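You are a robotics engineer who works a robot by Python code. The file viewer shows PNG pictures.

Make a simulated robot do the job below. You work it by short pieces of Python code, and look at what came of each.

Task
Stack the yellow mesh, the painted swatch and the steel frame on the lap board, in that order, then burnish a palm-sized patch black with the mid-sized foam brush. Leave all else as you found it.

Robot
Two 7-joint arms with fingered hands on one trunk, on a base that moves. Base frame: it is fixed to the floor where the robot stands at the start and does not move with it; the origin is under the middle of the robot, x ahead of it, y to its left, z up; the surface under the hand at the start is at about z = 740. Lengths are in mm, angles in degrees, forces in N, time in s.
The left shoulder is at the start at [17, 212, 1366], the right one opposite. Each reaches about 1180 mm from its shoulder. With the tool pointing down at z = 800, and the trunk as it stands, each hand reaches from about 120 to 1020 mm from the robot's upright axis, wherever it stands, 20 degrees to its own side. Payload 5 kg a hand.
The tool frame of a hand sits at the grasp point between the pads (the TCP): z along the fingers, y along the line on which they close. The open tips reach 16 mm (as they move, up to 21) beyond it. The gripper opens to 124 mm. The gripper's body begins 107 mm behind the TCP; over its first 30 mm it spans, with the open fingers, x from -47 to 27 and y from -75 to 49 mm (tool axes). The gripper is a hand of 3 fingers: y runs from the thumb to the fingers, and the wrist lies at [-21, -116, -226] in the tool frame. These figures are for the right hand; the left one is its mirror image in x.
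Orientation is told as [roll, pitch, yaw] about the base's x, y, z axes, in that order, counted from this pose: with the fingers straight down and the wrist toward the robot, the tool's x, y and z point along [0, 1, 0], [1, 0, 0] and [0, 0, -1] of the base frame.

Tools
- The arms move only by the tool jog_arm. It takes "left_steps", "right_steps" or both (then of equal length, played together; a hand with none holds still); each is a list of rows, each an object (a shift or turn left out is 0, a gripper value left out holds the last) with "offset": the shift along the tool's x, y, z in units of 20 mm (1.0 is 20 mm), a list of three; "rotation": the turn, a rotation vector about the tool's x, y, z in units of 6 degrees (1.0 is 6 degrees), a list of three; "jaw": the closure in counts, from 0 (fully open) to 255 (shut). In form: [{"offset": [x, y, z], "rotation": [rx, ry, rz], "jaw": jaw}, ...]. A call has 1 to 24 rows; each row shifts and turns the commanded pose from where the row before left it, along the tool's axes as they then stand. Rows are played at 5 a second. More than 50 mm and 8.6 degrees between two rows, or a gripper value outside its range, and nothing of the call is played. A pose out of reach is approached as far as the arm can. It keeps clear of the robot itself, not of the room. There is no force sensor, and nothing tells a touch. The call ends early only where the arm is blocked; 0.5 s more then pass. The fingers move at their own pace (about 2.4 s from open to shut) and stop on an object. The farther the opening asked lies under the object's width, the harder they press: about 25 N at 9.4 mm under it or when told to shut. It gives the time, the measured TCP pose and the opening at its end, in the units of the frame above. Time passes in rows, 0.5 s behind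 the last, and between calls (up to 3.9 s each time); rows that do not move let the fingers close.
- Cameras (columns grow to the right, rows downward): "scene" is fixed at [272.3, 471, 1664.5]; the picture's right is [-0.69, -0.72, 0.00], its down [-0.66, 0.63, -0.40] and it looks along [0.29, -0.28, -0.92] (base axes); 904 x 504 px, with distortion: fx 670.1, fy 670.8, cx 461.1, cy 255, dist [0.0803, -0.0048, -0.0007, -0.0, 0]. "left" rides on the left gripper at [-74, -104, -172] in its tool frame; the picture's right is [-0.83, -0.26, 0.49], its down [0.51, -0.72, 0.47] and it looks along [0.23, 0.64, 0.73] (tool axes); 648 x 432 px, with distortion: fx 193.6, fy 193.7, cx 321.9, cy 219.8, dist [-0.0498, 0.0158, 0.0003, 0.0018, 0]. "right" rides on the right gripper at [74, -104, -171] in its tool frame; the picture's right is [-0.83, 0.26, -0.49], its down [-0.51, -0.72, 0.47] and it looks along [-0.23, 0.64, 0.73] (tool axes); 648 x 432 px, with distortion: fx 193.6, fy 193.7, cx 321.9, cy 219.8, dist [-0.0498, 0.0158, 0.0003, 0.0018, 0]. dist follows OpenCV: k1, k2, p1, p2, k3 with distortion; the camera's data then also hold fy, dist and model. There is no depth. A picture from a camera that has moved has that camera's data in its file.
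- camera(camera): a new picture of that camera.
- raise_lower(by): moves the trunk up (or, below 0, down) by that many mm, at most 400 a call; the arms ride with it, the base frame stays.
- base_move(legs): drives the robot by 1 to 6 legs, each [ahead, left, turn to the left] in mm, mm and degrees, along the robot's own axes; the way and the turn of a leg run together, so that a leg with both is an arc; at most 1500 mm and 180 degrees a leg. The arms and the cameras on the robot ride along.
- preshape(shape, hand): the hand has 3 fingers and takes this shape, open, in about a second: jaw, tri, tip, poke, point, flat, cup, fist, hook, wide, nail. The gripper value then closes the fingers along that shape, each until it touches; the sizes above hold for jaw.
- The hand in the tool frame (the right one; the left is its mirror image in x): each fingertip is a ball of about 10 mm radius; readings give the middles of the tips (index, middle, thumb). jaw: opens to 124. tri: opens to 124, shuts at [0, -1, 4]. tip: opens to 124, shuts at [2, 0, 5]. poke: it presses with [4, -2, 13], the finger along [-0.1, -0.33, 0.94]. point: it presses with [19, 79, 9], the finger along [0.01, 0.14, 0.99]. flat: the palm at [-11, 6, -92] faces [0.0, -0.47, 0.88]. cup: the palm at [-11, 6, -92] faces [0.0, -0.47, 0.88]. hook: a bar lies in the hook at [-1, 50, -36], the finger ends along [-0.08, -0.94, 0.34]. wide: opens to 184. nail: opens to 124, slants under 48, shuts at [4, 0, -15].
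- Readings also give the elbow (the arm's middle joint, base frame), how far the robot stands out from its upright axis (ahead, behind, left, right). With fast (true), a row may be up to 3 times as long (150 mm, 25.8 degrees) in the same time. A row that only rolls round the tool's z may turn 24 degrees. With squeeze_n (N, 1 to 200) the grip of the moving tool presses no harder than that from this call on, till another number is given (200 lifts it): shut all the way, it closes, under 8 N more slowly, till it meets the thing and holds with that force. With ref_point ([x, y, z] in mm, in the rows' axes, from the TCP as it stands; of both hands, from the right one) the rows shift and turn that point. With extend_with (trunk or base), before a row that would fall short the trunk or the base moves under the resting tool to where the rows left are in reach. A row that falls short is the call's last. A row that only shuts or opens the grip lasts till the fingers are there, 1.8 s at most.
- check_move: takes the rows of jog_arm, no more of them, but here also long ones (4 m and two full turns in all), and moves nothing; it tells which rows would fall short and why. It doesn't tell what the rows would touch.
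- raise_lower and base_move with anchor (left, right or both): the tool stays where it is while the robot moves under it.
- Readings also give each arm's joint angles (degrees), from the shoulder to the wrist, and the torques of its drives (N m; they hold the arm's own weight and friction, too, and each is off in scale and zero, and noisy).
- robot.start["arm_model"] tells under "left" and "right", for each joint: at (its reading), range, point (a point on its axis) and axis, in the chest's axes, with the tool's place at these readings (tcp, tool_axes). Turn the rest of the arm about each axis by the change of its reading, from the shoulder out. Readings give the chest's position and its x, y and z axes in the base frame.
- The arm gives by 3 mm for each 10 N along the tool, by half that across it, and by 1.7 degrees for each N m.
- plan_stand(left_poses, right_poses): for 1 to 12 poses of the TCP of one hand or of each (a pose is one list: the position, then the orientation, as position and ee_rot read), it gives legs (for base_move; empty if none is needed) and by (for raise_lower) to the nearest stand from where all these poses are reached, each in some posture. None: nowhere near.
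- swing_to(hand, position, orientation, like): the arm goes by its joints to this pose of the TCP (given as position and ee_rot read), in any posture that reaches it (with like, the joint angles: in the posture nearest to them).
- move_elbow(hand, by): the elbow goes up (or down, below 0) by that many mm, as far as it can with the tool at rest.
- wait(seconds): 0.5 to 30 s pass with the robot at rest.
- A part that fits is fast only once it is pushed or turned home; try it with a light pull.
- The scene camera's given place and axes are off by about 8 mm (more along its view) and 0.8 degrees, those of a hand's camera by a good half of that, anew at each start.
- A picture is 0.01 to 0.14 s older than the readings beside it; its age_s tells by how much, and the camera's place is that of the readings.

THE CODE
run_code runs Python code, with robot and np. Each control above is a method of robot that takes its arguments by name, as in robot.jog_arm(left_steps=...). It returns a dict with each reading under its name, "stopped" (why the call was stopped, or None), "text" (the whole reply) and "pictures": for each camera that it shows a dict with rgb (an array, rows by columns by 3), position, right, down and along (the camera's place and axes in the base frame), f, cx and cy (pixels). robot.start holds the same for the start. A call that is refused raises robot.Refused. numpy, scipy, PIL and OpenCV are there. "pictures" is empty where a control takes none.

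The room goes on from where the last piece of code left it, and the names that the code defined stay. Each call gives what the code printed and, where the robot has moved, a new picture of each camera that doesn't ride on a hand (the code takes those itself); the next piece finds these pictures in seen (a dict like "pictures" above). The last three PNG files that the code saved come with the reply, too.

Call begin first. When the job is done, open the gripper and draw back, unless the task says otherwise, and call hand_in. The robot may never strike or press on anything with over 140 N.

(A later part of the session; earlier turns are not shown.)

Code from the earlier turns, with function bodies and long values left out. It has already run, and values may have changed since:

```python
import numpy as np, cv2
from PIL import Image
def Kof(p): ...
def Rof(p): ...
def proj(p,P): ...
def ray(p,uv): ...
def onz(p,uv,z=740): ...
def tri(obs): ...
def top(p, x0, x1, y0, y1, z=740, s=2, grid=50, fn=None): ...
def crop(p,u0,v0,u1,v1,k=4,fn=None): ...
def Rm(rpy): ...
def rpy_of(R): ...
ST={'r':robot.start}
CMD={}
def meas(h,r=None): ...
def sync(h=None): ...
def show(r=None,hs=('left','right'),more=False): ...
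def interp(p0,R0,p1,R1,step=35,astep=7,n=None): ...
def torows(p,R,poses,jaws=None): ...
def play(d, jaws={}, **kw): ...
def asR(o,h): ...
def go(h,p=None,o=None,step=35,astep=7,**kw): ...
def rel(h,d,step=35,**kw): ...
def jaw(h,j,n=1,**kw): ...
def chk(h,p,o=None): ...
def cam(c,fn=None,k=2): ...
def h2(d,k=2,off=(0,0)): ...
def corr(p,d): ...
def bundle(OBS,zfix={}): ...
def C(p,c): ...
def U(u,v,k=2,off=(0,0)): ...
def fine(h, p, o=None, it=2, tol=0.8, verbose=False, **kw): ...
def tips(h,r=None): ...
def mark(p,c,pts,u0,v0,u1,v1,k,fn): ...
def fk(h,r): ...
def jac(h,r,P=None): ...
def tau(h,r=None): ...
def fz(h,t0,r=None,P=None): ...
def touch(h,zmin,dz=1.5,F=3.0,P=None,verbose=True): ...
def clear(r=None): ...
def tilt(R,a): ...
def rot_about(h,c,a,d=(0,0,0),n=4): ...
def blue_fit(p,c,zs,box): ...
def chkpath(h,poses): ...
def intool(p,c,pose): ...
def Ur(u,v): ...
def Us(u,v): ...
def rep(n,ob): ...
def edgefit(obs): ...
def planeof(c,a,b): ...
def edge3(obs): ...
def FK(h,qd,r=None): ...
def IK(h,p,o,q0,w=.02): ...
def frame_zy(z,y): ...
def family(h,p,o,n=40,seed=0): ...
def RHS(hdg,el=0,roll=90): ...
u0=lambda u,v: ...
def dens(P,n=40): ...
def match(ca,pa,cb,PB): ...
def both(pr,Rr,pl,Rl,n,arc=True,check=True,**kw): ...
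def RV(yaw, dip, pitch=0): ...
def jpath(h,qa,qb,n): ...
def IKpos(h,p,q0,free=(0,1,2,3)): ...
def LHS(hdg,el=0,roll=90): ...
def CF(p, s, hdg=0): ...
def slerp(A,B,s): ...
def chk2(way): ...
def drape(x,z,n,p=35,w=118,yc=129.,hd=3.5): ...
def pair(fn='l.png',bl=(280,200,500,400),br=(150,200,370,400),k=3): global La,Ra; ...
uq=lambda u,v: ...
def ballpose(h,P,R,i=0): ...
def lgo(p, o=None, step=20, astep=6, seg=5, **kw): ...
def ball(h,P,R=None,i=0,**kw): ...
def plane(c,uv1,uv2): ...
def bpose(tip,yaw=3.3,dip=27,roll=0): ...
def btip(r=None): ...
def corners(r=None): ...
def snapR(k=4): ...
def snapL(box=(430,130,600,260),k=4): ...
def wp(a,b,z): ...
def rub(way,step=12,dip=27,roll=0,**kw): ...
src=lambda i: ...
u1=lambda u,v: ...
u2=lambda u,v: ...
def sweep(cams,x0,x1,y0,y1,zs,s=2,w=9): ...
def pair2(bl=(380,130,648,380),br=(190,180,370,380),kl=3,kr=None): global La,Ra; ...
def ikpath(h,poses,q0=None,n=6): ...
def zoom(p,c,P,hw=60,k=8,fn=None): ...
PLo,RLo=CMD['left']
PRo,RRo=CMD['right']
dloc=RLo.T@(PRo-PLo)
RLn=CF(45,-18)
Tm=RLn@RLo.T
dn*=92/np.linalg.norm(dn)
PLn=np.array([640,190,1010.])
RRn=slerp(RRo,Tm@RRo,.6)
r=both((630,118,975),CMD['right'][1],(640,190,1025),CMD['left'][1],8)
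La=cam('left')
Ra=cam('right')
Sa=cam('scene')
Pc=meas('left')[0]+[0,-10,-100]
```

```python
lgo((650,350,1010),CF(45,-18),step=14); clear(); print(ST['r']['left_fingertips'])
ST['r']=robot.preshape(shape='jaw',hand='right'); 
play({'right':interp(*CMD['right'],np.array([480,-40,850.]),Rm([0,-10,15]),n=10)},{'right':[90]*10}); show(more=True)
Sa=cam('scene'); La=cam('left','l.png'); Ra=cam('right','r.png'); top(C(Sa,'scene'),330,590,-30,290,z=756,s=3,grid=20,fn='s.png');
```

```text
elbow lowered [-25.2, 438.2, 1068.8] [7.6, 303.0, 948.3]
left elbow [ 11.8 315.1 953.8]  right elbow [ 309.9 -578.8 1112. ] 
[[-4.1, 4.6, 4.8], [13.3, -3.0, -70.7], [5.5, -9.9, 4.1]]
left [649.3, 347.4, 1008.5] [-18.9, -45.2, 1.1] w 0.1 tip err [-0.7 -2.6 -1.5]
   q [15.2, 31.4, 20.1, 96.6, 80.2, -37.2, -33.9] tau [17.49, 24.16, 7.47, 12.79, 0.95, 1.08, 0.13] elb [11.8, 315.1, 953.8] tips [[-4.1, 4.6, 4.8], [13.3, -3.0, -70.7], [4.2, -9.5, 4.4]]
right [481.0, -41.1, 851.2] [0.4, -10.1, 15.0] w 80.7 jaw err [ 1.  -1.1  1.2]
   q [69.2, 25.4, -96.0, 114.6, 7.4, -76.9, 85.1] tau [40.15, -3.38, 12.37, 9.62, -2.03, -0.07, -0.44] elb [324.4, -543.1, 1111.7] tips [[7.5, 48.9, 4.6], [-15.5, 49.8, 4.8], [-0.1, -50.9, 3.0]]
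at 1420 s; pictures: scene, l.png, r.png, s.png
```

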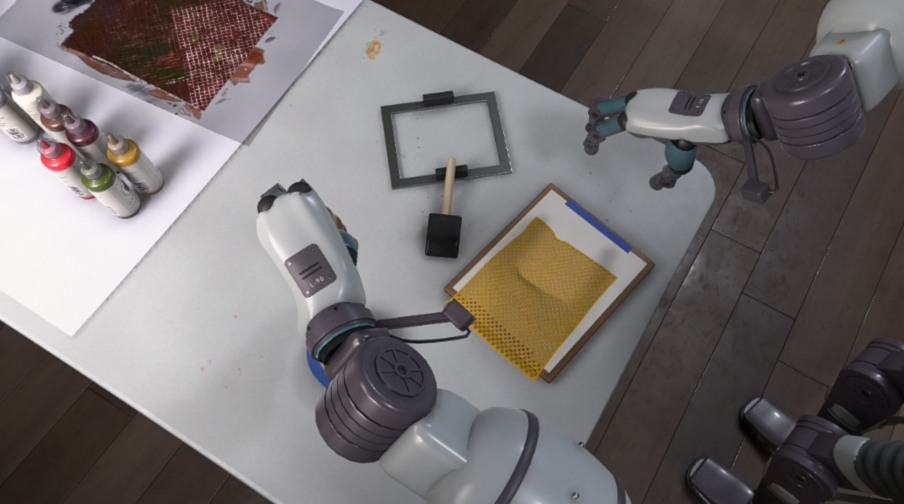

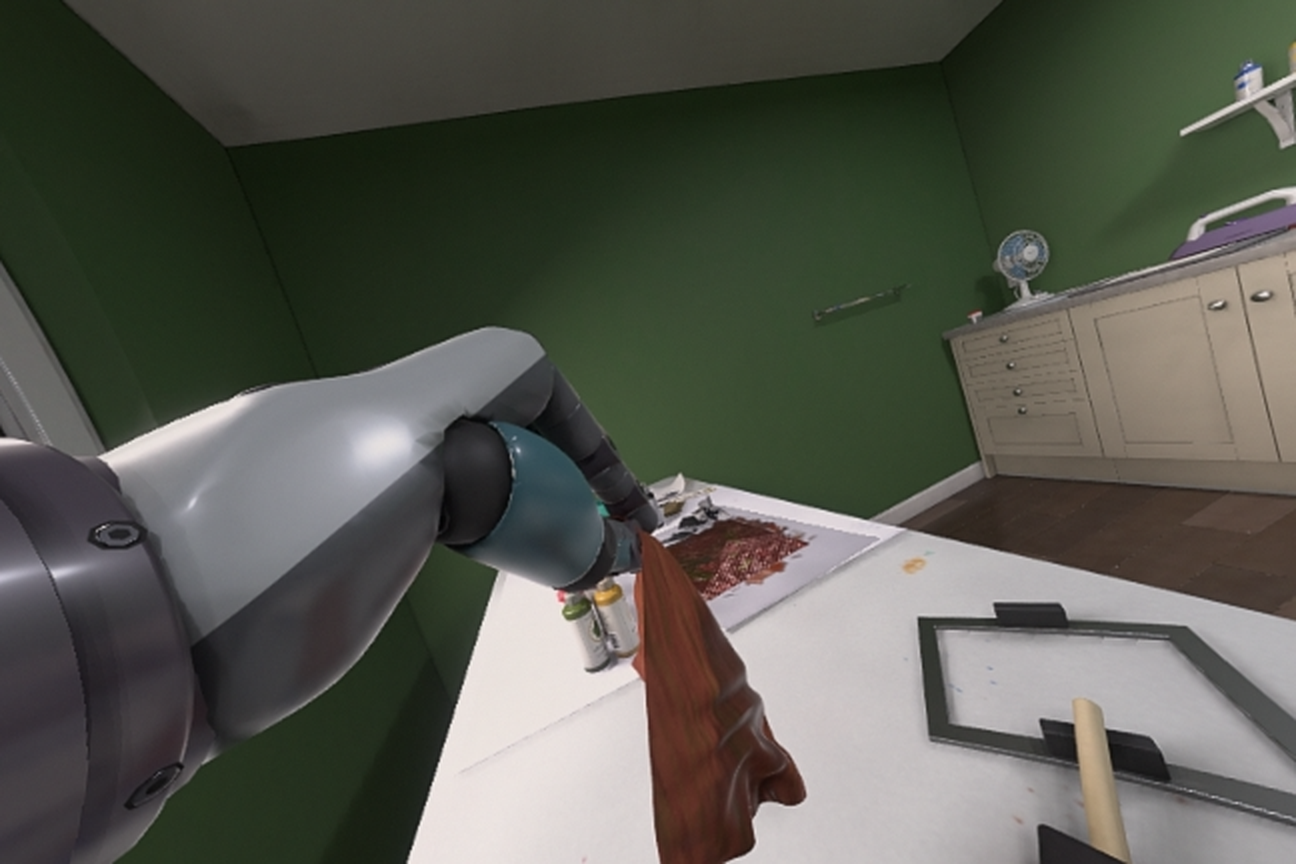

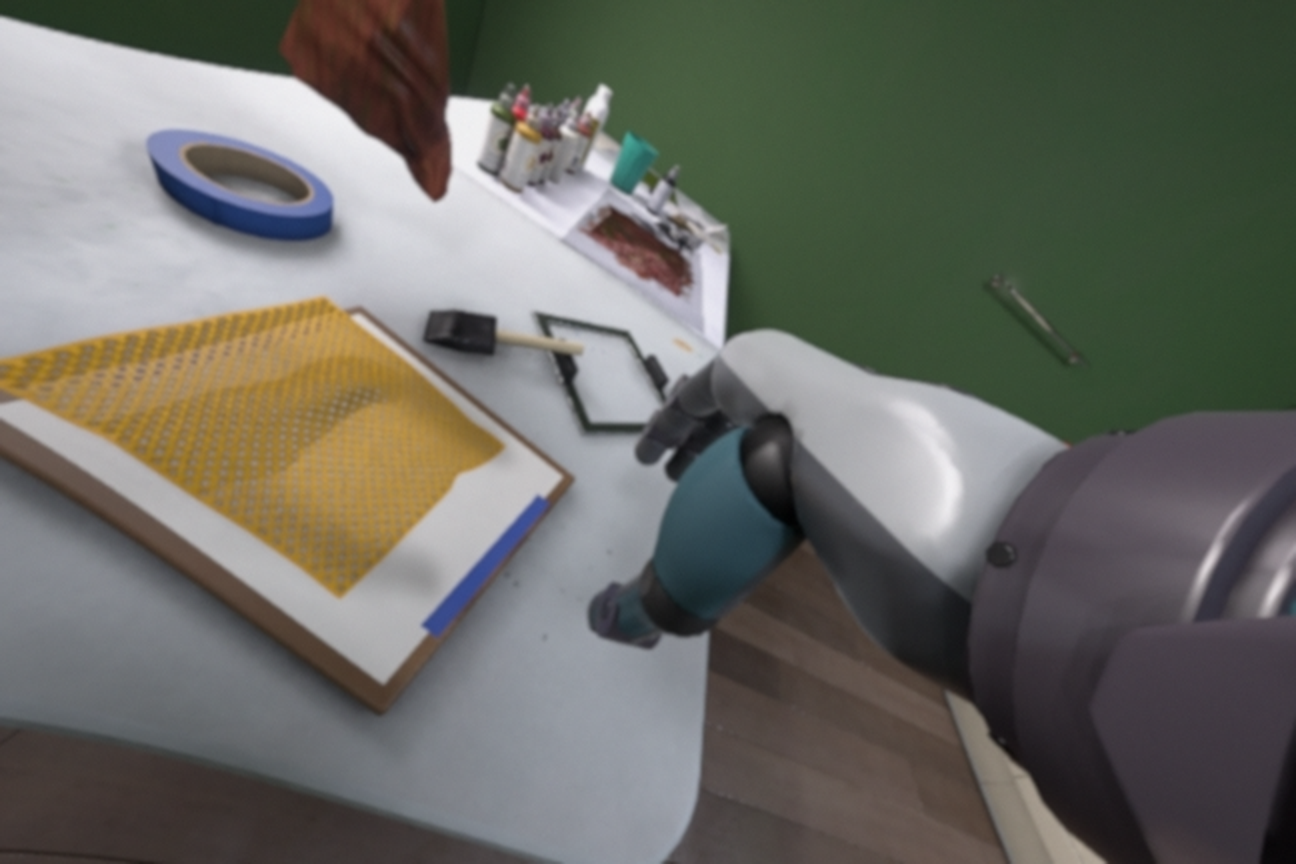

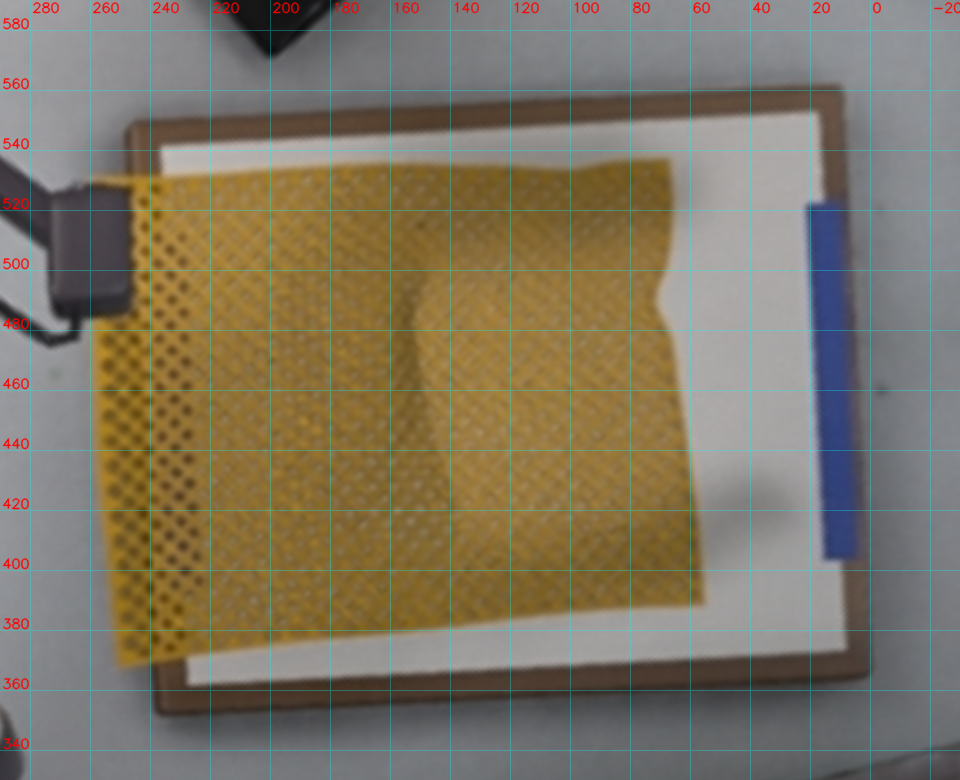

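```python
jaw('right',58,2); print(ST['r']['right_fingertips'])
t=chkpath('right',[((464,88,800),[0,0,3]),((464,88,766),[0,0,3]),((462,52,766),[0,0,3])]); print(t[:200])
if t.startswith('every'):
    go('right',(464,88,800),[0,0,3],step=25); fine('right',(464,88,778),[0,0.7,3],step=10); print(tips('right').round(1))
    touch('right',764,dz=1.3,F=7); print(tips('right').round(1))
    R0a=cam('right'); S0a=cam('scene')
    jaw('right',36,2); print(tips('right').round(1)); 
    jaw('right',16,2); print(tips('right').round(1)); Ra=cam('right'); Sa=cam('scene')
    Image.fromarray(np.hstack([np.array(crop(p,60,90,380,370,2)) for p in (R0a,Ra)])).save('a.png')
    Image.fromarray(np.hstack([top(C(p,'scene'),330,590,-30,290,z=756,s=2,grid=20) for p in (S0a,Sa)])).save('b.png')
```

```text
[[8.3, 58.0, 4.4], [-16.1, 57.3, 5.2], [-0.3, -59.5, 3.8]]
every row is in reach
right fingertips at the last pose, as now bent (base frame): [[519.0, 62.0, 761.0], [521.0, 38.0, 761.0], [404.0, 48.0, 762.0]]
[[521.3  99.1 773.1]
 [522.   74.7 772.3]
 [404.5  84.  774.5]]
 z 774.1 [463.7, 87.5, 773.1] F -0.4
 z 772.8 [464.0, 87.9, 773.8] F 2.6
 z 771.5 [464.1, 87.7, 772.2] F 0.9
 z 770.2 [464.2, 87.7, 771.7] F 3.2
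 z 768.9 [463.4, 88.2, 771.0] F 7.3
[[520.8  99.7 766.5]
 [521.5  75.3 765.7]
 [404.   84.6 767.3]]
[[525.5  99.3 766.1]
 [530.5  77.4 766. ]
 [398.   84.5 766.8]]
[[530.   99.4 765.8]
 [533.3  78.  766.1]
 [393.9  83.8 767.4]]
at 1432 s; pictures: scene, a.png, b.png
```

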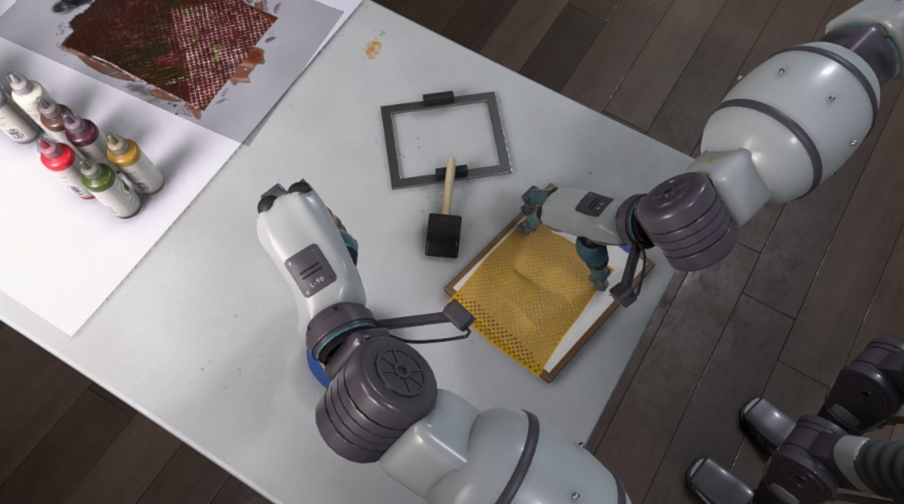

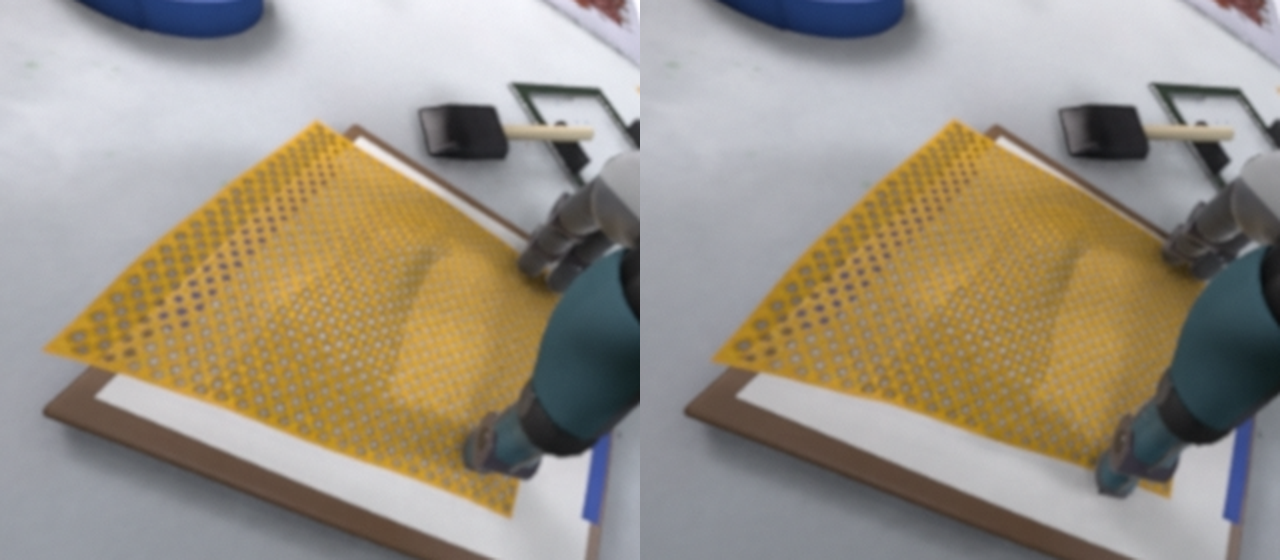

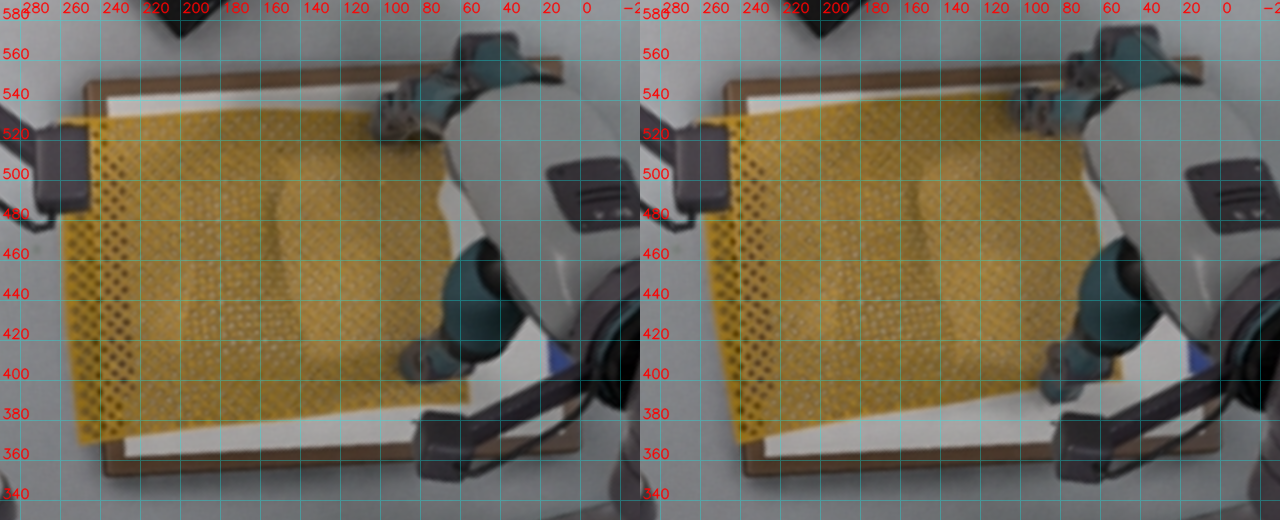

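```python
rel('right',[0,0,14],step=5); jaw('right',58,2)
fine('right',(475,90,777),[0,-0.7,6],step=8); print(tips('right').round(1))
touch('right',763,dz=1.3,F=10); print(tips('right').round(1))
R0a=cam('right'); S0a=cam('scene')
jaw('right',38,2); print(tips('right').round(1)); Ra=cam('right'); Sa=cam('scene')
Image.fromarray(np.hstack([np.array(crop(p,60,90,380,370,2)) for p in (R0a,Ra)])).save('a.png')
Image.fromarray(np.hstack([top(C(p,'scene'),330,590,-30,290,z=756,s=2,grid=20) for p in (S0a,Sa)])).save('b.png')
```

```text
[[533.4 103.1 773.9]
 [535.9  79.  773.5]
 [417.7  83.3 773.7]]
 z 773.1 [477.8, 88.1, 772.3] F 0.1
 z 771.8 [475.6, 88.8, 773.2] F 1.9
 z 770.5 [475.7, 89.3, 771.4] F 1.7
 z 769.2 [475.9, 89.4, 771.0] F 5.0
 z 767.9 [475.1, 89.2, 770.3] F 5.9
 z 766.6 [474.9, 89.2, 770.4] F 11.6
[[531.8 103.6 766.3]
 [534.6  78.7 766.1]
 [416.1  83.8 766.7]]
[[537.1 103.2 766.1]
 [538.8  80.6 766.3]
 [409.3  82.3 766.1]]
at 1441 s; pictures: scene, a.png, b.png
```

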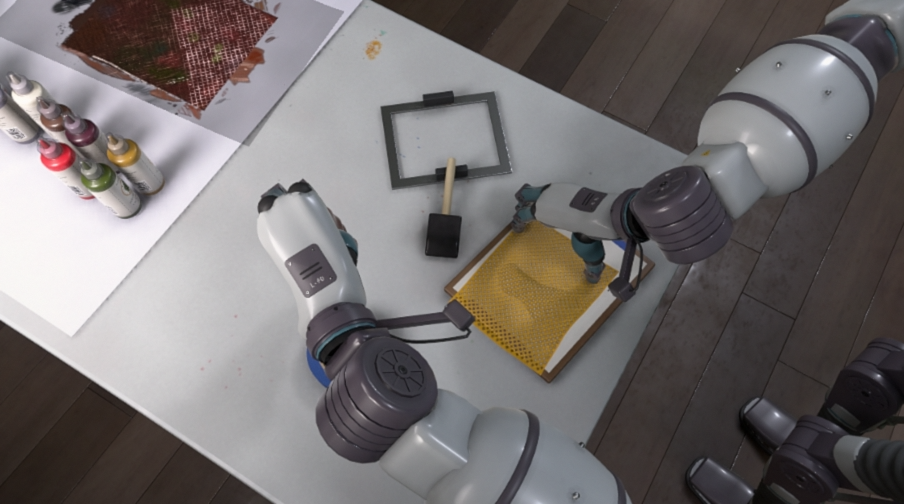

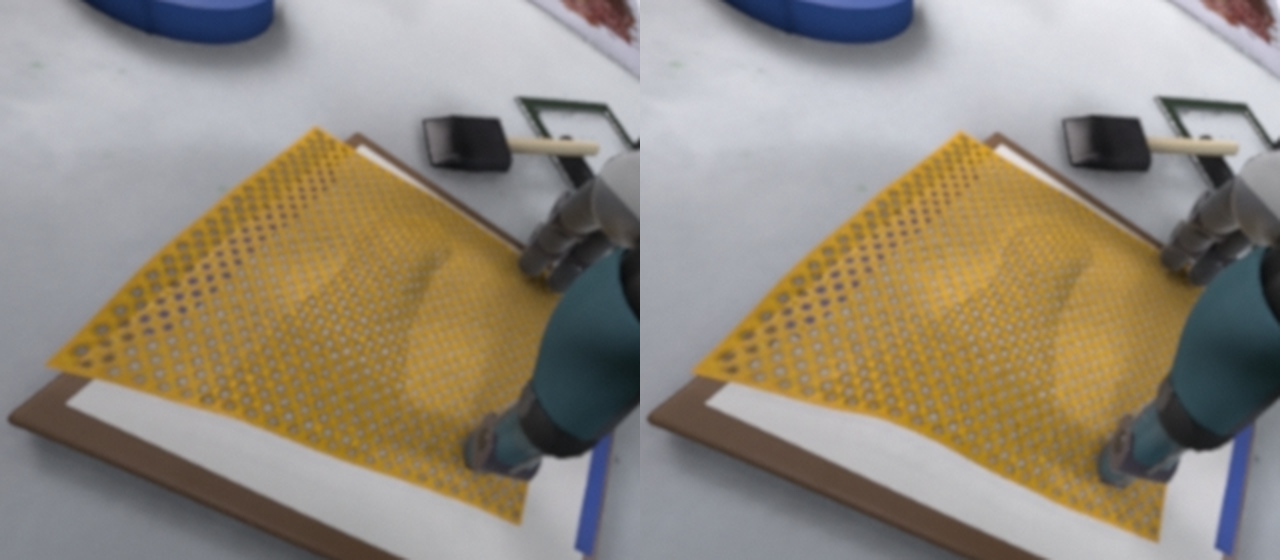

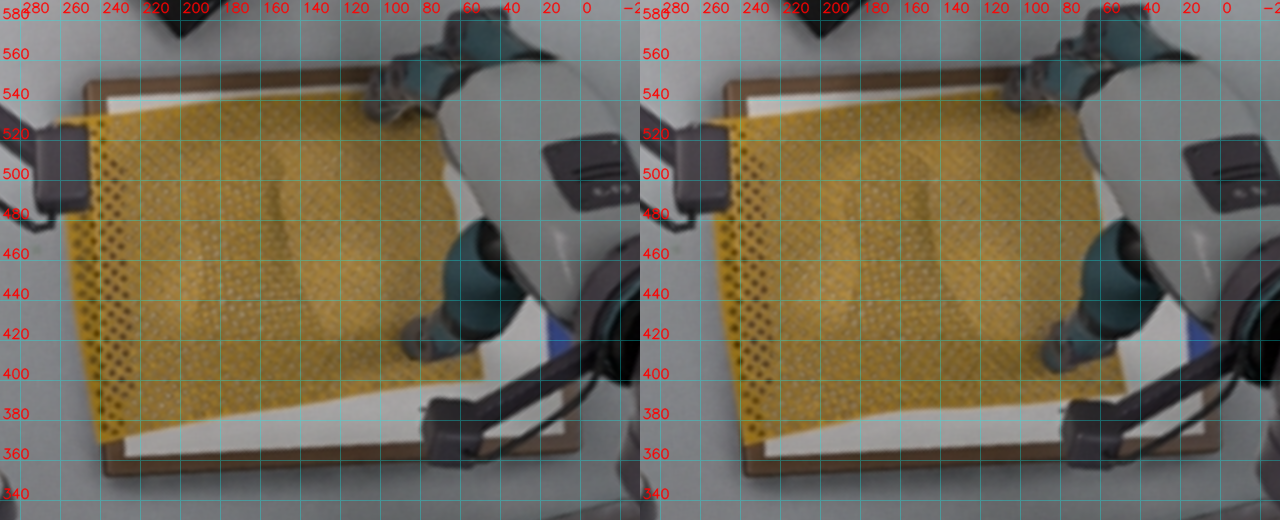

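```python
ST['r']=robot.wait(seconds=.5); show(more=True); print(ST['r']['clock'],tips('right').round(1)); print({h:(CMD[h][0].round(1),rpy_of(CMD[h][1]).round(1)) for h in CMD})
La=cam('left','l.png'); Sa=cam('scene'); top(C(Sa,'scene'),330,590,-30,290,z=756,s=3,grid=20,fn='s.png');
```

```text
left [649.3, 347.1, 1009.5] [-18.9, -45.2, 1.1] w 0.1 tip err [-0.7 -2.9 -0.5]
   q [15.2, 31.4, 20.2, 96.7, 80.2, -37.2, -33.9] tau [16.87, 24.77, 7.32, 12.96, 0.86, 1.19, 0.13] elb [12.1, 314.0, 955.5] tips [[-4.1, 4.6, 4.8], [13.3, -3.0, -70.7], [4.2, -9.5, 4.4]]
right [474.2, 88.7, 769.8] [-0.1, -0.7, 5.8] w 107.9 jaw err [-0.8 -1.3  3.2]
   q [63.8, 5.7, -94.0, 92.0, 13.5, -81.9, 88.2] tau [37.04, -11.06, 10.22, 7.34, -0.63, -0.26, -0.35] elb [324.8, -383.7, 1058.5] tips [[8.3, 61.4, 5.7], [-16.0, 63.6, 4.8], [-0.8, -64.6, 3.9]]
1441.9 [[534.5 103.2 764.8]
 [539.1  79.2 765.8]
 [410.1  81.4 765.1]]
{'left': (array([ 650.,  350., 1010.]), array([-18., -45.,   0.])), 'right': (array([475. ,  90. , 766.6]), array([ 0. , -0.7,  6. ]))}
at 1442 s; pictures: scene, l.png, s.png
```

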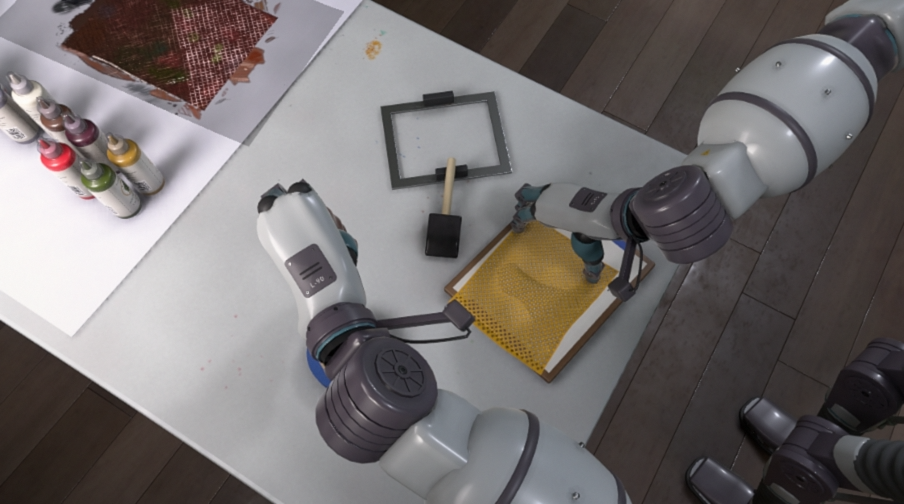

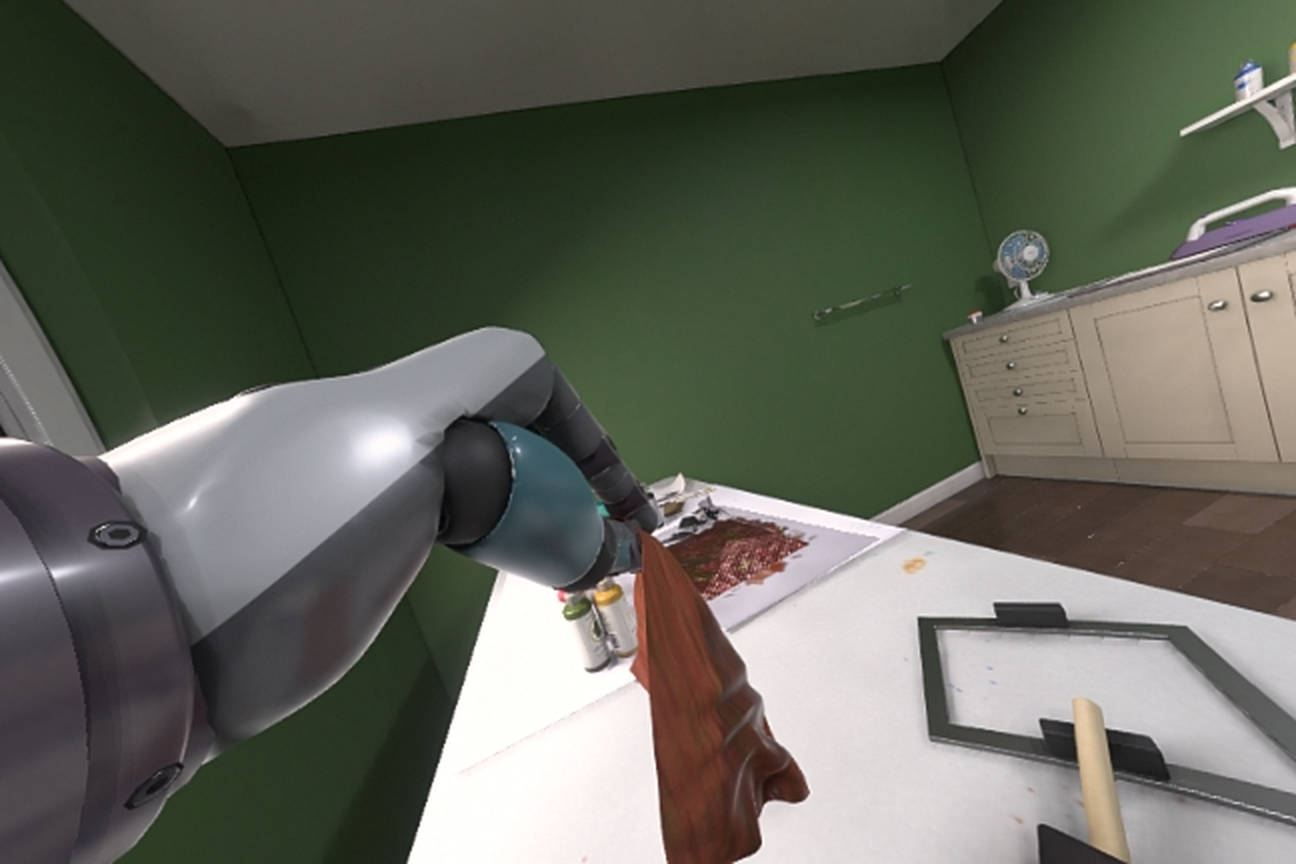

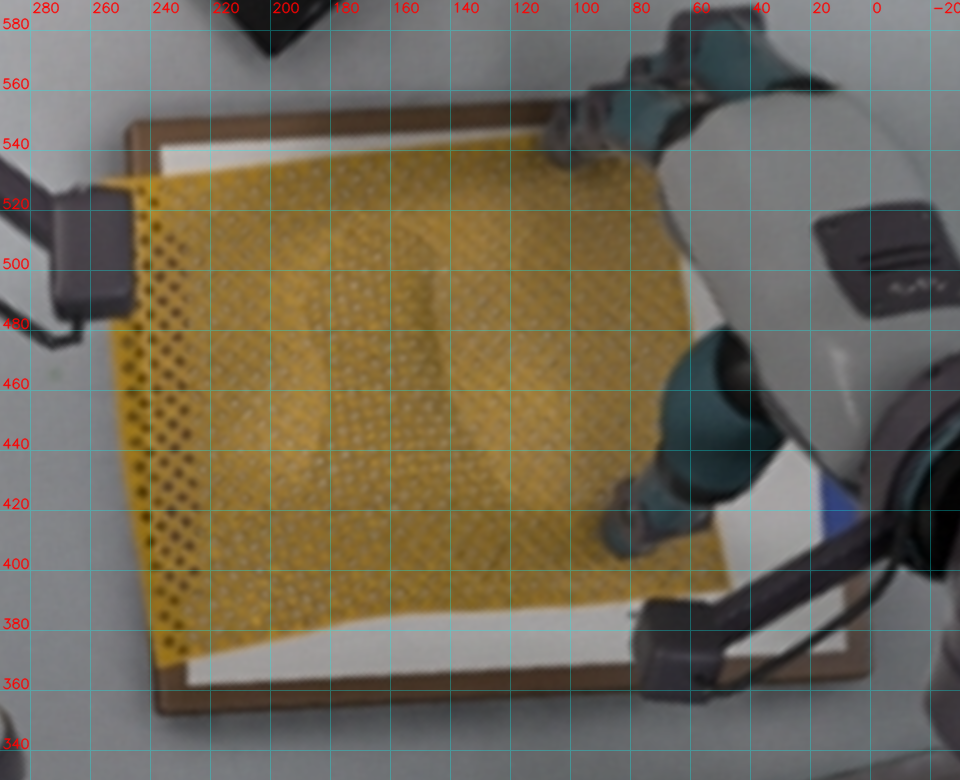

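```python
rel('right',[0,0,1.3]); jaw('right',46,1)
go('right',CMD['right'][0]+[-7.5,-28,0],[0,-0.7,2.5],step=4,astep=1); print(tips('right').round(1))
rel('right',[0,0,25],step=5); go('right',(480,-50,850),[0,-10,15],step=25); ST['r']=robot.wait(seconds=.5)
print(ST['r']['left_fingertips'])
Sa=cam('scene'); Ra=cam('right'); crop(Ra,0,120,320,380,4,'r.png'); top(C(Sa,'scene'),330,590,-30,290,z=756,s=3,grid=20,fn='s.png');
```

```text
[[526.9  74.  767.1]
 [528.8  50.9 767. ]
 [407.5  60.6 765.9]]
[[-4.1, 4.6, 4.8], [13.3, -3.0, -70.7], [4.2, -9.5, 4.4]]
at 1450 s; pictures: scene, r.png, s.png
```

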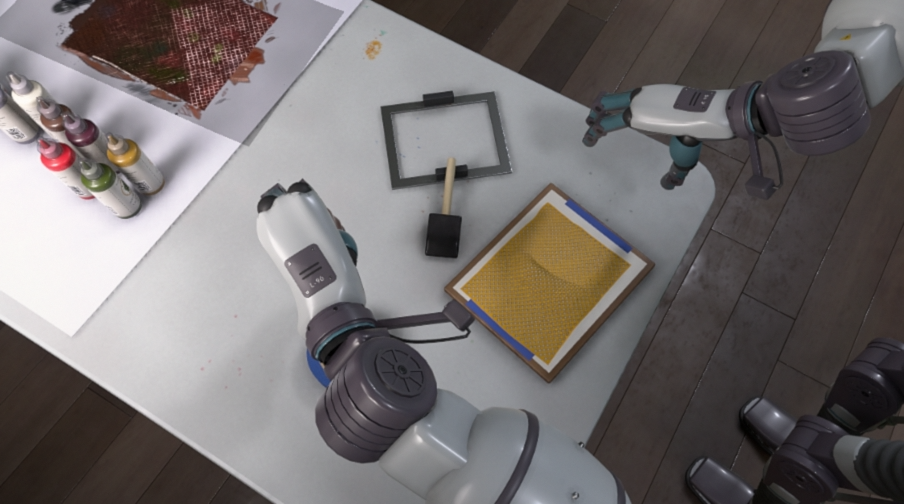

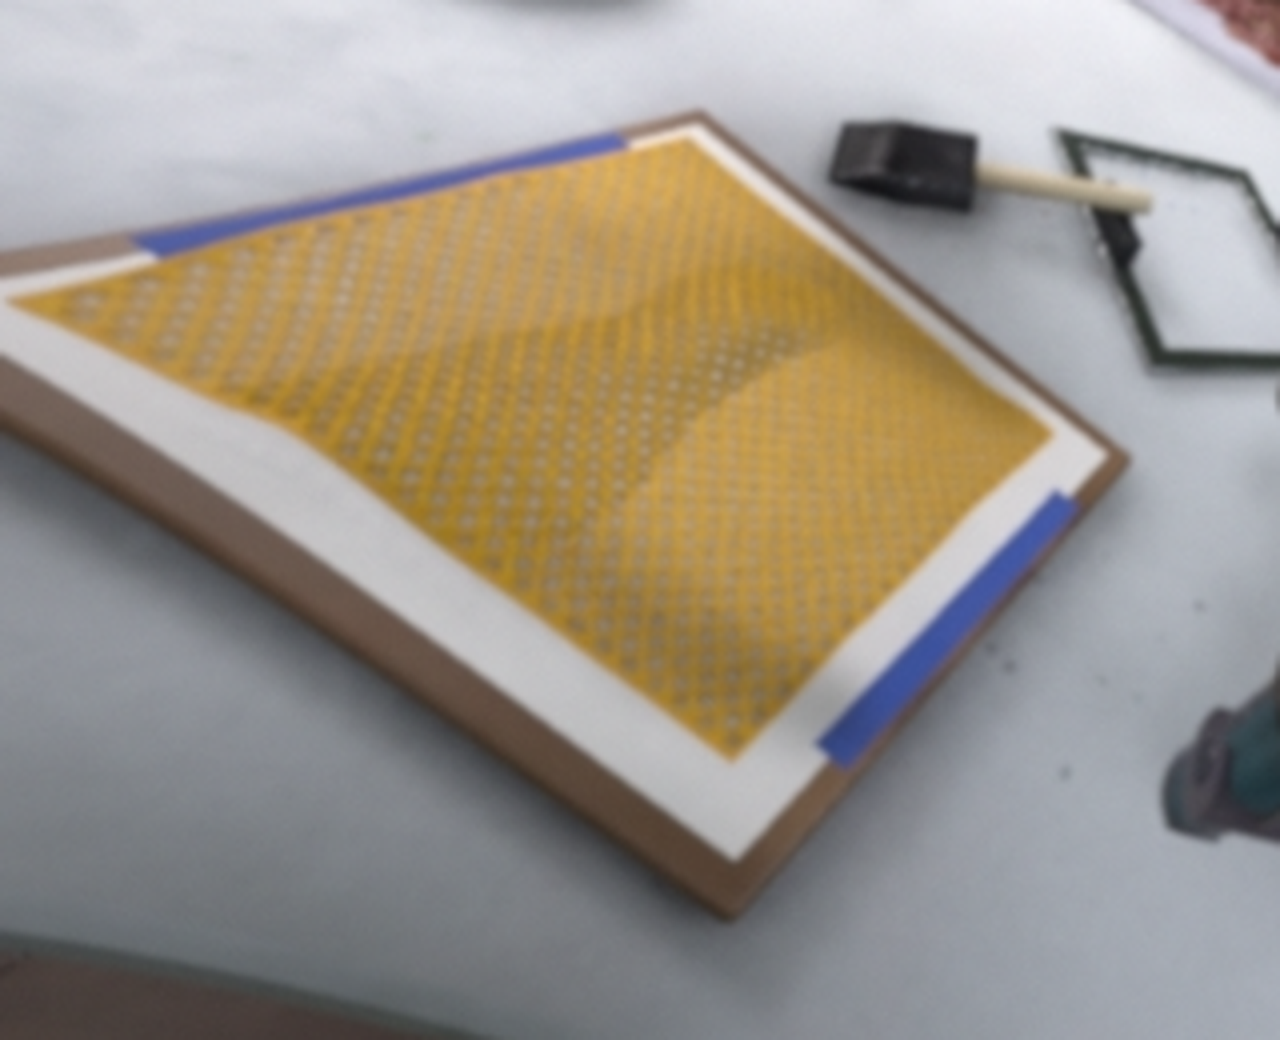

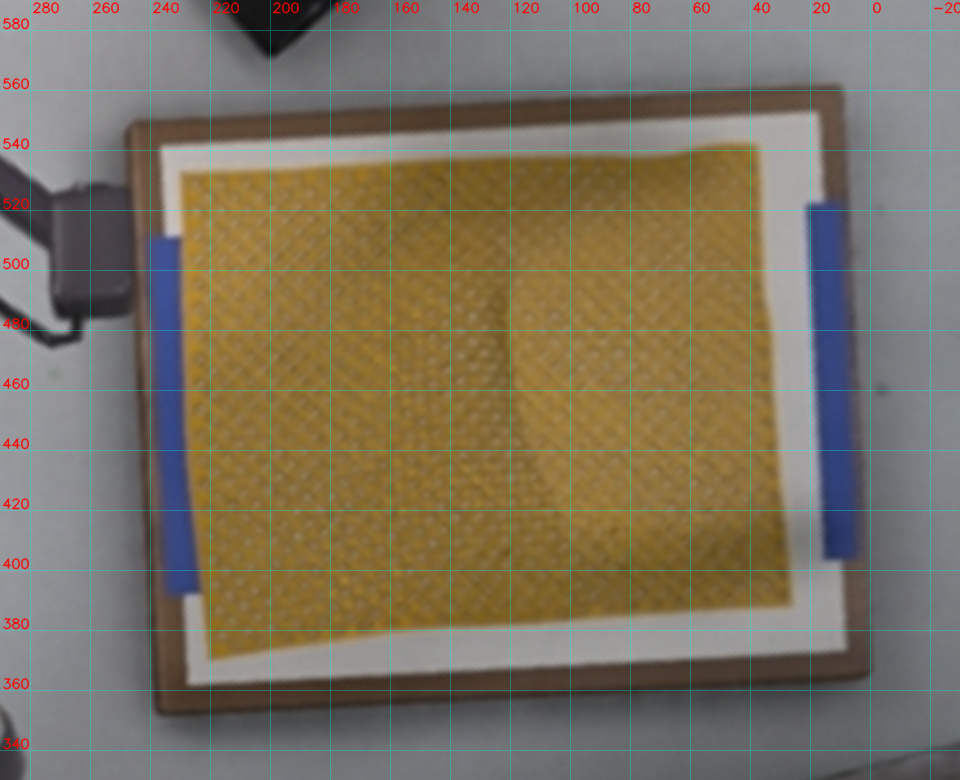

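```python
R0a=Ra
go('right',(462,148,800),[0,-0.5,8],step=25)
for j in (185,125,70):
    jaw('right',j,1); go('right',(462,148,778),None,step=10); t0=tau('right')
    go('right',(462,148,768),None,step=2.5); print(j,tips('right').round(1).tolist(),round(fz('right',t0),1)); ST['r']=robot.wait(seconds=1)
    go('right',(462,148,792),None,step=8)
go('right',(480,-50,850),[0,-10,15],step=25); print(ST['r']['left_fingertips'])
Sa=cam('scene'); Ra=cam('right'); Image.fromarray(np.hstack([np.array(crop(p,0,120,320,380,2)) for p in (R0a,Ra)])).save('r.png'); top(C(Sa,'scene'),330,590,-30,290,z=756,s=3,grid=20,fn='s.png');
```

```text
185 [[487.7, 160.0, 766.6], [491.2, 137.3, 767.4], [435.5, 145.3, 768.1]] 9.0
125 [[503.3, 160.5, 765.7], [506.7, 137.0, 765.8], [421.4, 139.0, 765.7]] 7.5
70 [[513.9, 162.3, 765.3], [517.4, 139.6, 765.4], [406.7, 140.2, 766.8]] 6.7
[[-4.1, 4.6, 4.8], [13.3, -3.0, -70.7], [4.2, -9.5, 4.4]]
at 1473 s; pictures: scene, r.png, s.png
```

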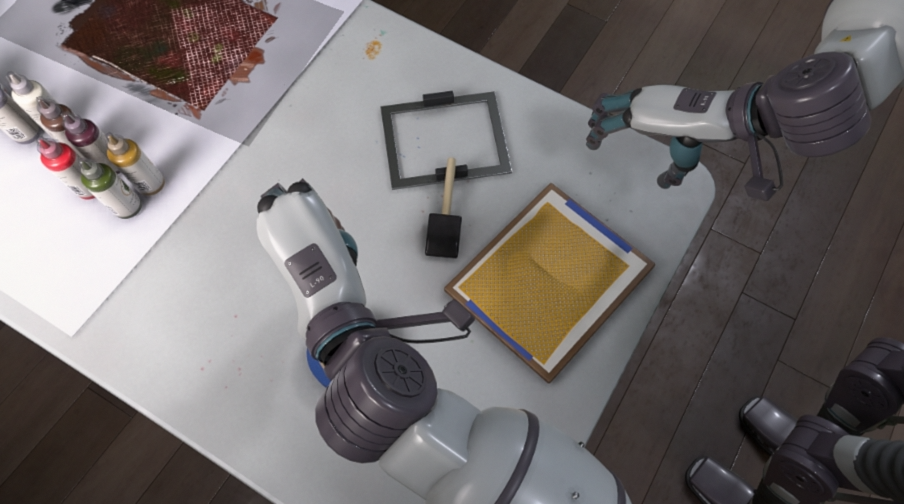

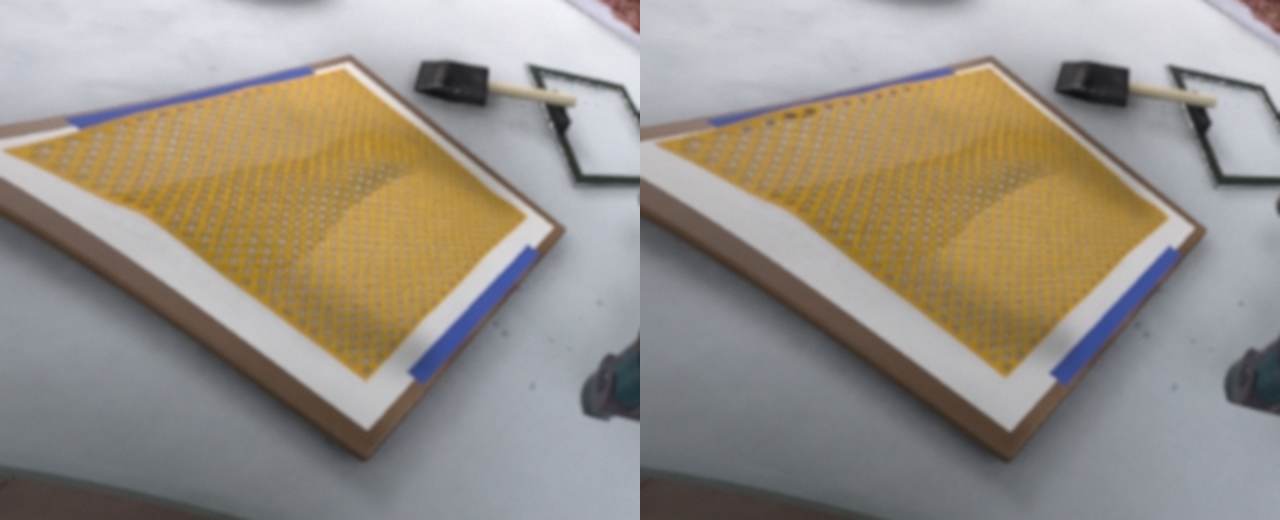

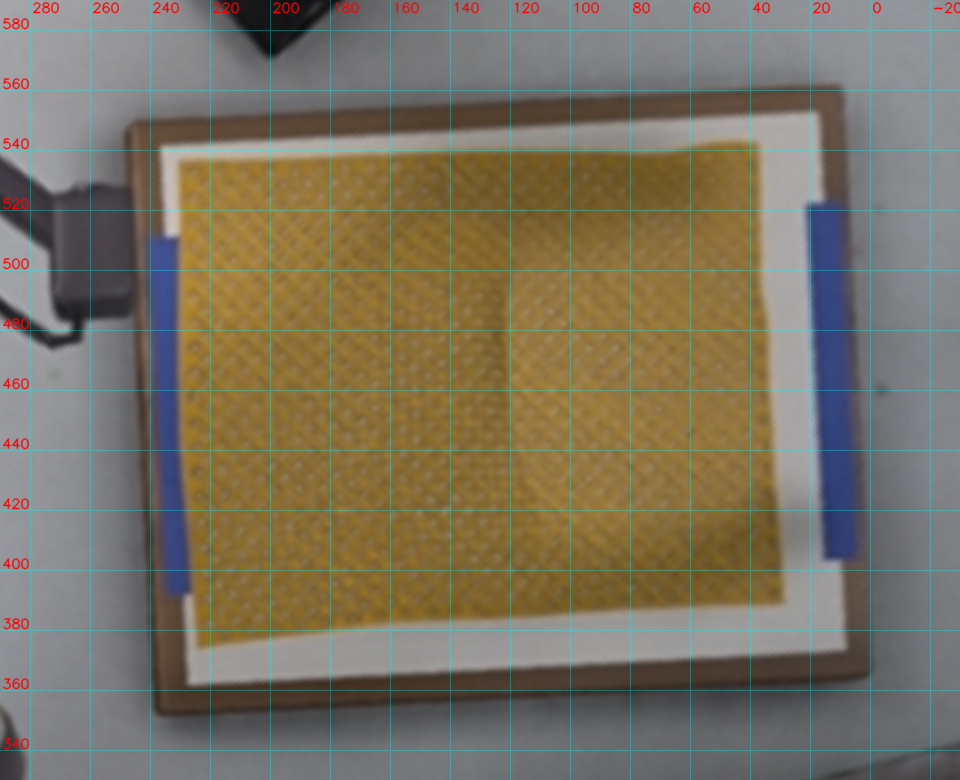

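```python
for hd_,P in ((45,(600,90,890)),(60,(600,90,890)),(75,(600,90,890)),(60,(620,20,890))):
    R=RHS(hd_,0,85); print('hd',hd_,np.round(R[:,1],2),np.round(R[:,2],2))
    way=[((520,-40,890),slerp(CMD['right'][1],R,.5)),(P,R),((650,70,1000),CF(35,18)),((408,68,788),CF(43,18))]
    ikpath('right',way); print(chkpath('right',way)[:260].replace('\n',' '))
for hd_ in (25,40,55):
    way=[((630,110,1060),CF(40,-18,hd_))]; ikpath('left',way); print(hd_,chkpath('left',way)[:200].replace('\n',' '))
```

```text
hd 45 [ 0.7  -0.7   0.09] [0.71 0.71 0.  ]
[520 -40 890] q [ 50.  32. -83. 114. -28. -60. 127.] e 0.0 elb [ 216. -595. 1027.] wr [ 320. -166.  984.]
[600  90 890] q [ 18.  -8. -41.  83. -90. -33. 172.] e 9.5 elb [  26. -283.  892.] wr [359.   9. 872.]
[ 650   70 1000] q [ 48.   8. -60. 100. -22. -62.  72.] e 0.0 elb [ 248. -402.  981.] wr [ 436.  -20. 1104.]
[408  68 788] q [ 24.  13. -75. 100. -66. -61.  99.] e 0.0 elb [  59. -446.  897.] wr [182. -22. 861.]
right hand would fall short: row 2 (row 2: joint 7 at its end (1 is at the shoulder); short by 12.0 mm and 4.0 degrees; another posture of the arm reaches the last pose; with extend_with the robot looks for a place from which the rows are in reach) right finge
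hd 60 [ 0.86 -0.5   0.09] [0.5  0.87 0.  ]
[520 -40 890] q [ 51.  35. -80. 114. -20. -49. 122.] e 0.0 elb [ 214. -613. 1038.] wr [ 343. -192.  993.]
[600  90 890] q [ 17.  -7. -33.  85. -90. -10. 172.] e 6.3 elb [  19. -294.  889.] wr [388. -50. 868.]
[ 650   70 1000] q [ 55.  11. -68. 100. -20. -65.  80.] e 0.0 elb [ 286. -428. 1018.] wr [ 436.  -20. 1104.]
[408  68 788] q [ 32.  15. -85. 100. -61. -69. 103.] e 0.0 elb [ 118. -457.  916.] wr [182. -22. 861.]
every row is in reach right fingertips at the last pose, as now bent (base frame): [[450.0, 77.0, 824.0], [456.0, 55.0, 819.0], [371.0, 69.0, 748.0]]
hd 75 [ 0.96 -0.26  0.09] [0.26 0.97 0.  ]
[520 -40 890] q [ 52.  37. -79. 113. -10. -40. 114.] e 0.0 elb [ 219. -626. 1053.] wr [ 370. -213. 1001.]
[600  90 890] q [ 23.   0. -36.  82. -36.   4. 129.] e 0.0 elb [  70. -351.  893.] wr [432. -98. 859.]
[ 650   70 1000] q [ 55.  11. -67. 100. -20. -65.  80.] e 0.0 elb [ 285. -427. 1017.] wr [ 436.  -20. 1104.]
[408  68 788] q [ 32.  15. -85. 100. -61. -69. 103.] e 0.0 elb [ 116. -457.  916.] wr [182. -22. 861.]
every row is in reach right fingertips at the last pose, as now bent (base frame): [[450.0, 77.0, 824.0], [456.0, 55.0, 819.0], [371.0, 69.0, 748.0]]
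hd 60 [ 0.86 -0.5   0.09] [0.5  0.87 0.  ]
[520 -40 890] q [ 51.  35. -80. 114. -20. -49. 122.] e 0.0 elb [ 214. -613. 1038.] wr [ 343. -192.  993.]
[620  20 890] q [ 15.  -5. -25.  87. -90.  -2. 172.] e 4.2 elb [   9. -310.  885.] wr [ 408. -119.  865.]
[ 650   70 1000] q [ 57.  12. -70. 100. -19. -66.  82.] e 0.0 elb [ 294. -433. 1027.] wr [ 436.  -20. 1104.]
[408  68 788] q [ 34.  15. -87. 100. -60. -70. 104.] e 0.0 elb [ 130. -458.  922.] wr [182. -22. 861.]
every row is in reach right fingertips at the last pose, as now bent (base frame): [[450.0, 77.0, 824.0], [456.0, 55.0, 819.0], [371.0, 69.0, 748.0]]
[ 630  110 1060] q [ 20. -14.  15. 125.  -0. -51.  -1.] e 0.0 elb [ 52. -50. 901.] wr [ 391.   98. 1145.]
25 every row is in reach left fingertips at the last pose, as now bent (base frame): [[638.0, 107.0, 1062.0], [576.0, 122.0, 1108.0], [625.0, 110.0, 1051.0]]
[ 630  110 1060] q [ 21. -23.  13. 124. -27. -45.  12.] e 0.0 elb [  53. -125.  925.] wr [ 402.   36. 1145.]
40 every row is in reach left fingertips at the last pose, as now bent (base frame): [[638.0, 109.0, 1062.0], [575.0, 108.0, 1108.0], [625.0, 108.0, 1051.0]]
[ 630  110 1060] q [ 21. -23.   6. 120. -57. -49.  38.] e 0.0 elb [  58. -129.  928.] wr [ 429.  -20. 1145.]
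55 every row is in reach left fingertips at the last pose, as now bent (base frame): [[638.0, 111.0, 1062.0], [577.0, 94.0, 1108.0], [625.0, 107.0, 1051.0]]
at 1473 s; pictures: scene
```

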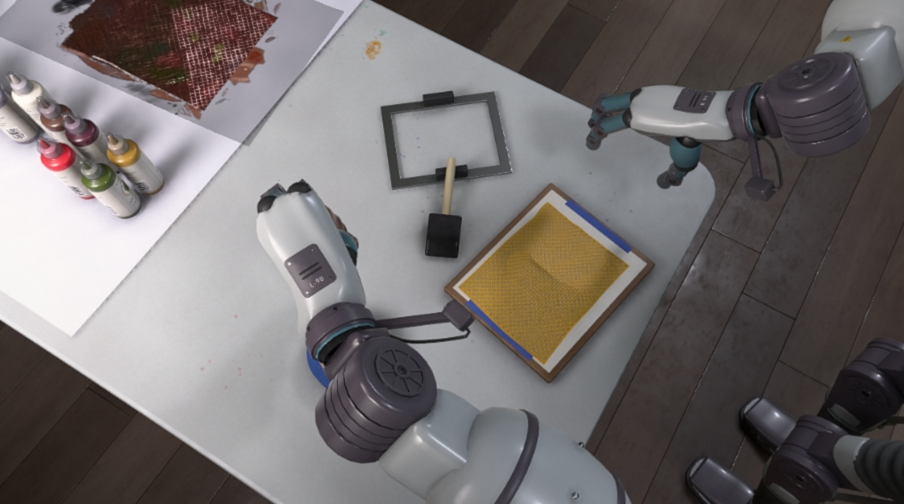

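```python
ST['r']=robot.preshape(shape='tip',hand='right')
Rr1=RHS(55,-18,65); Pr1=np.array([545,-20,905.])
way=[(np.array([520,-70,890.]),slerp(CMD['right'][1],Rr1,.5)),(Pr1,Rr1),((600,80,900),RHS(55,-10,75))]
ikpath('right',way); t=chkpath('right',way); print(t[:100])
if t.startswith('every'):
    P=interp(*CMD['right'],*way[0],25,7); P+=interp(*P[-1],*way[1],25,7); play({'right':P},{'right':[190]*len(P)})
    lgo((650,130,1060),CF(40,-18,32),step=12,astep=3,seg=12); ST['r']=robot.wait(seconds=2); show(more=True); clear()
    La=cam('left'); Ra=cam('right'); Sa=cam('scene'); Pc=meas('left')[0]+[-10,-10,-120]; cl,cr,cs=C(La,'left'),C(Ra,'right'),C(Sa,'scene')
    ul=zoom(La,'left',Pc,90,5,'a.png'); us=zoom(Sa,'scene',Pc,90,5,'b.png'); ur=zoom(Ra,'right',Pc,90,5,'c.png')
```

```text
[520. -70. 890.] q [ 56.  37. -86. 117. -20. -56. 113.] e 0.0 elb [ 235. -628. 1070.] wr [ 336. -201. 1008.]
[545. -20. 905.] q [ 40.  28. -75. 104. -59. -49. 156.] e 0.0 elb [ 167. -564.  976.] wr [ 331. -158.  910.]
[600  80 900] q [ 42.  13. -73.  88. -63. -48. 168.] e 0.0 elb [ 194. -445.  951.] wr [380. -48. 889.]
every row is in reach
right fingertips at the last pose, as now bent (base frame): [[661.0, 45.0, 91
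left [650.4, 129.4, 1060.8] [-18.8, -39.8, 32.7] w 0.1 tip err [ 0.4 -0.6  0.8]
   q [20.1, -1.2, 5.2, 122.4, -16.1, -52.4, 25.3] tau [19.6, 2.31, -2.32, 13.33, -0.25, 1.81, 0.08] elb [55.7, 48.1, 888.6] tips [[-4.1, 4.8, 4.7], [13.3, -3.0, -70.7], [3.1, -10.4, 4.1]]
right [545.2, -20.9, 905.0] [70.1, -24.0, -26.8] w 32.6 tip err [ 0.2 -0.9  0. ]
   q [39.7, 28.1, -74.2, 104.3, -59.5, -48.3, 154.8] tau [31.43, -1.41, 9.47, 12.6, -1.99, -0.47, -0.42] elb [161.2, -558.3, 976.3] tips [[1.9, 26.5, 4.6], [-13.1, -4.5, -56.8], [-0.2, -27.2, 2.7]]
left elbow [ 55.7  48.1 888.6]  right elbow [ 161.2 -558.3  976.3] 
left (265, 252) 5
scene (373, 32) 5
right (156, 159) 5
at 1487 s; pictures: scene, a.png, b.png, c.png
```

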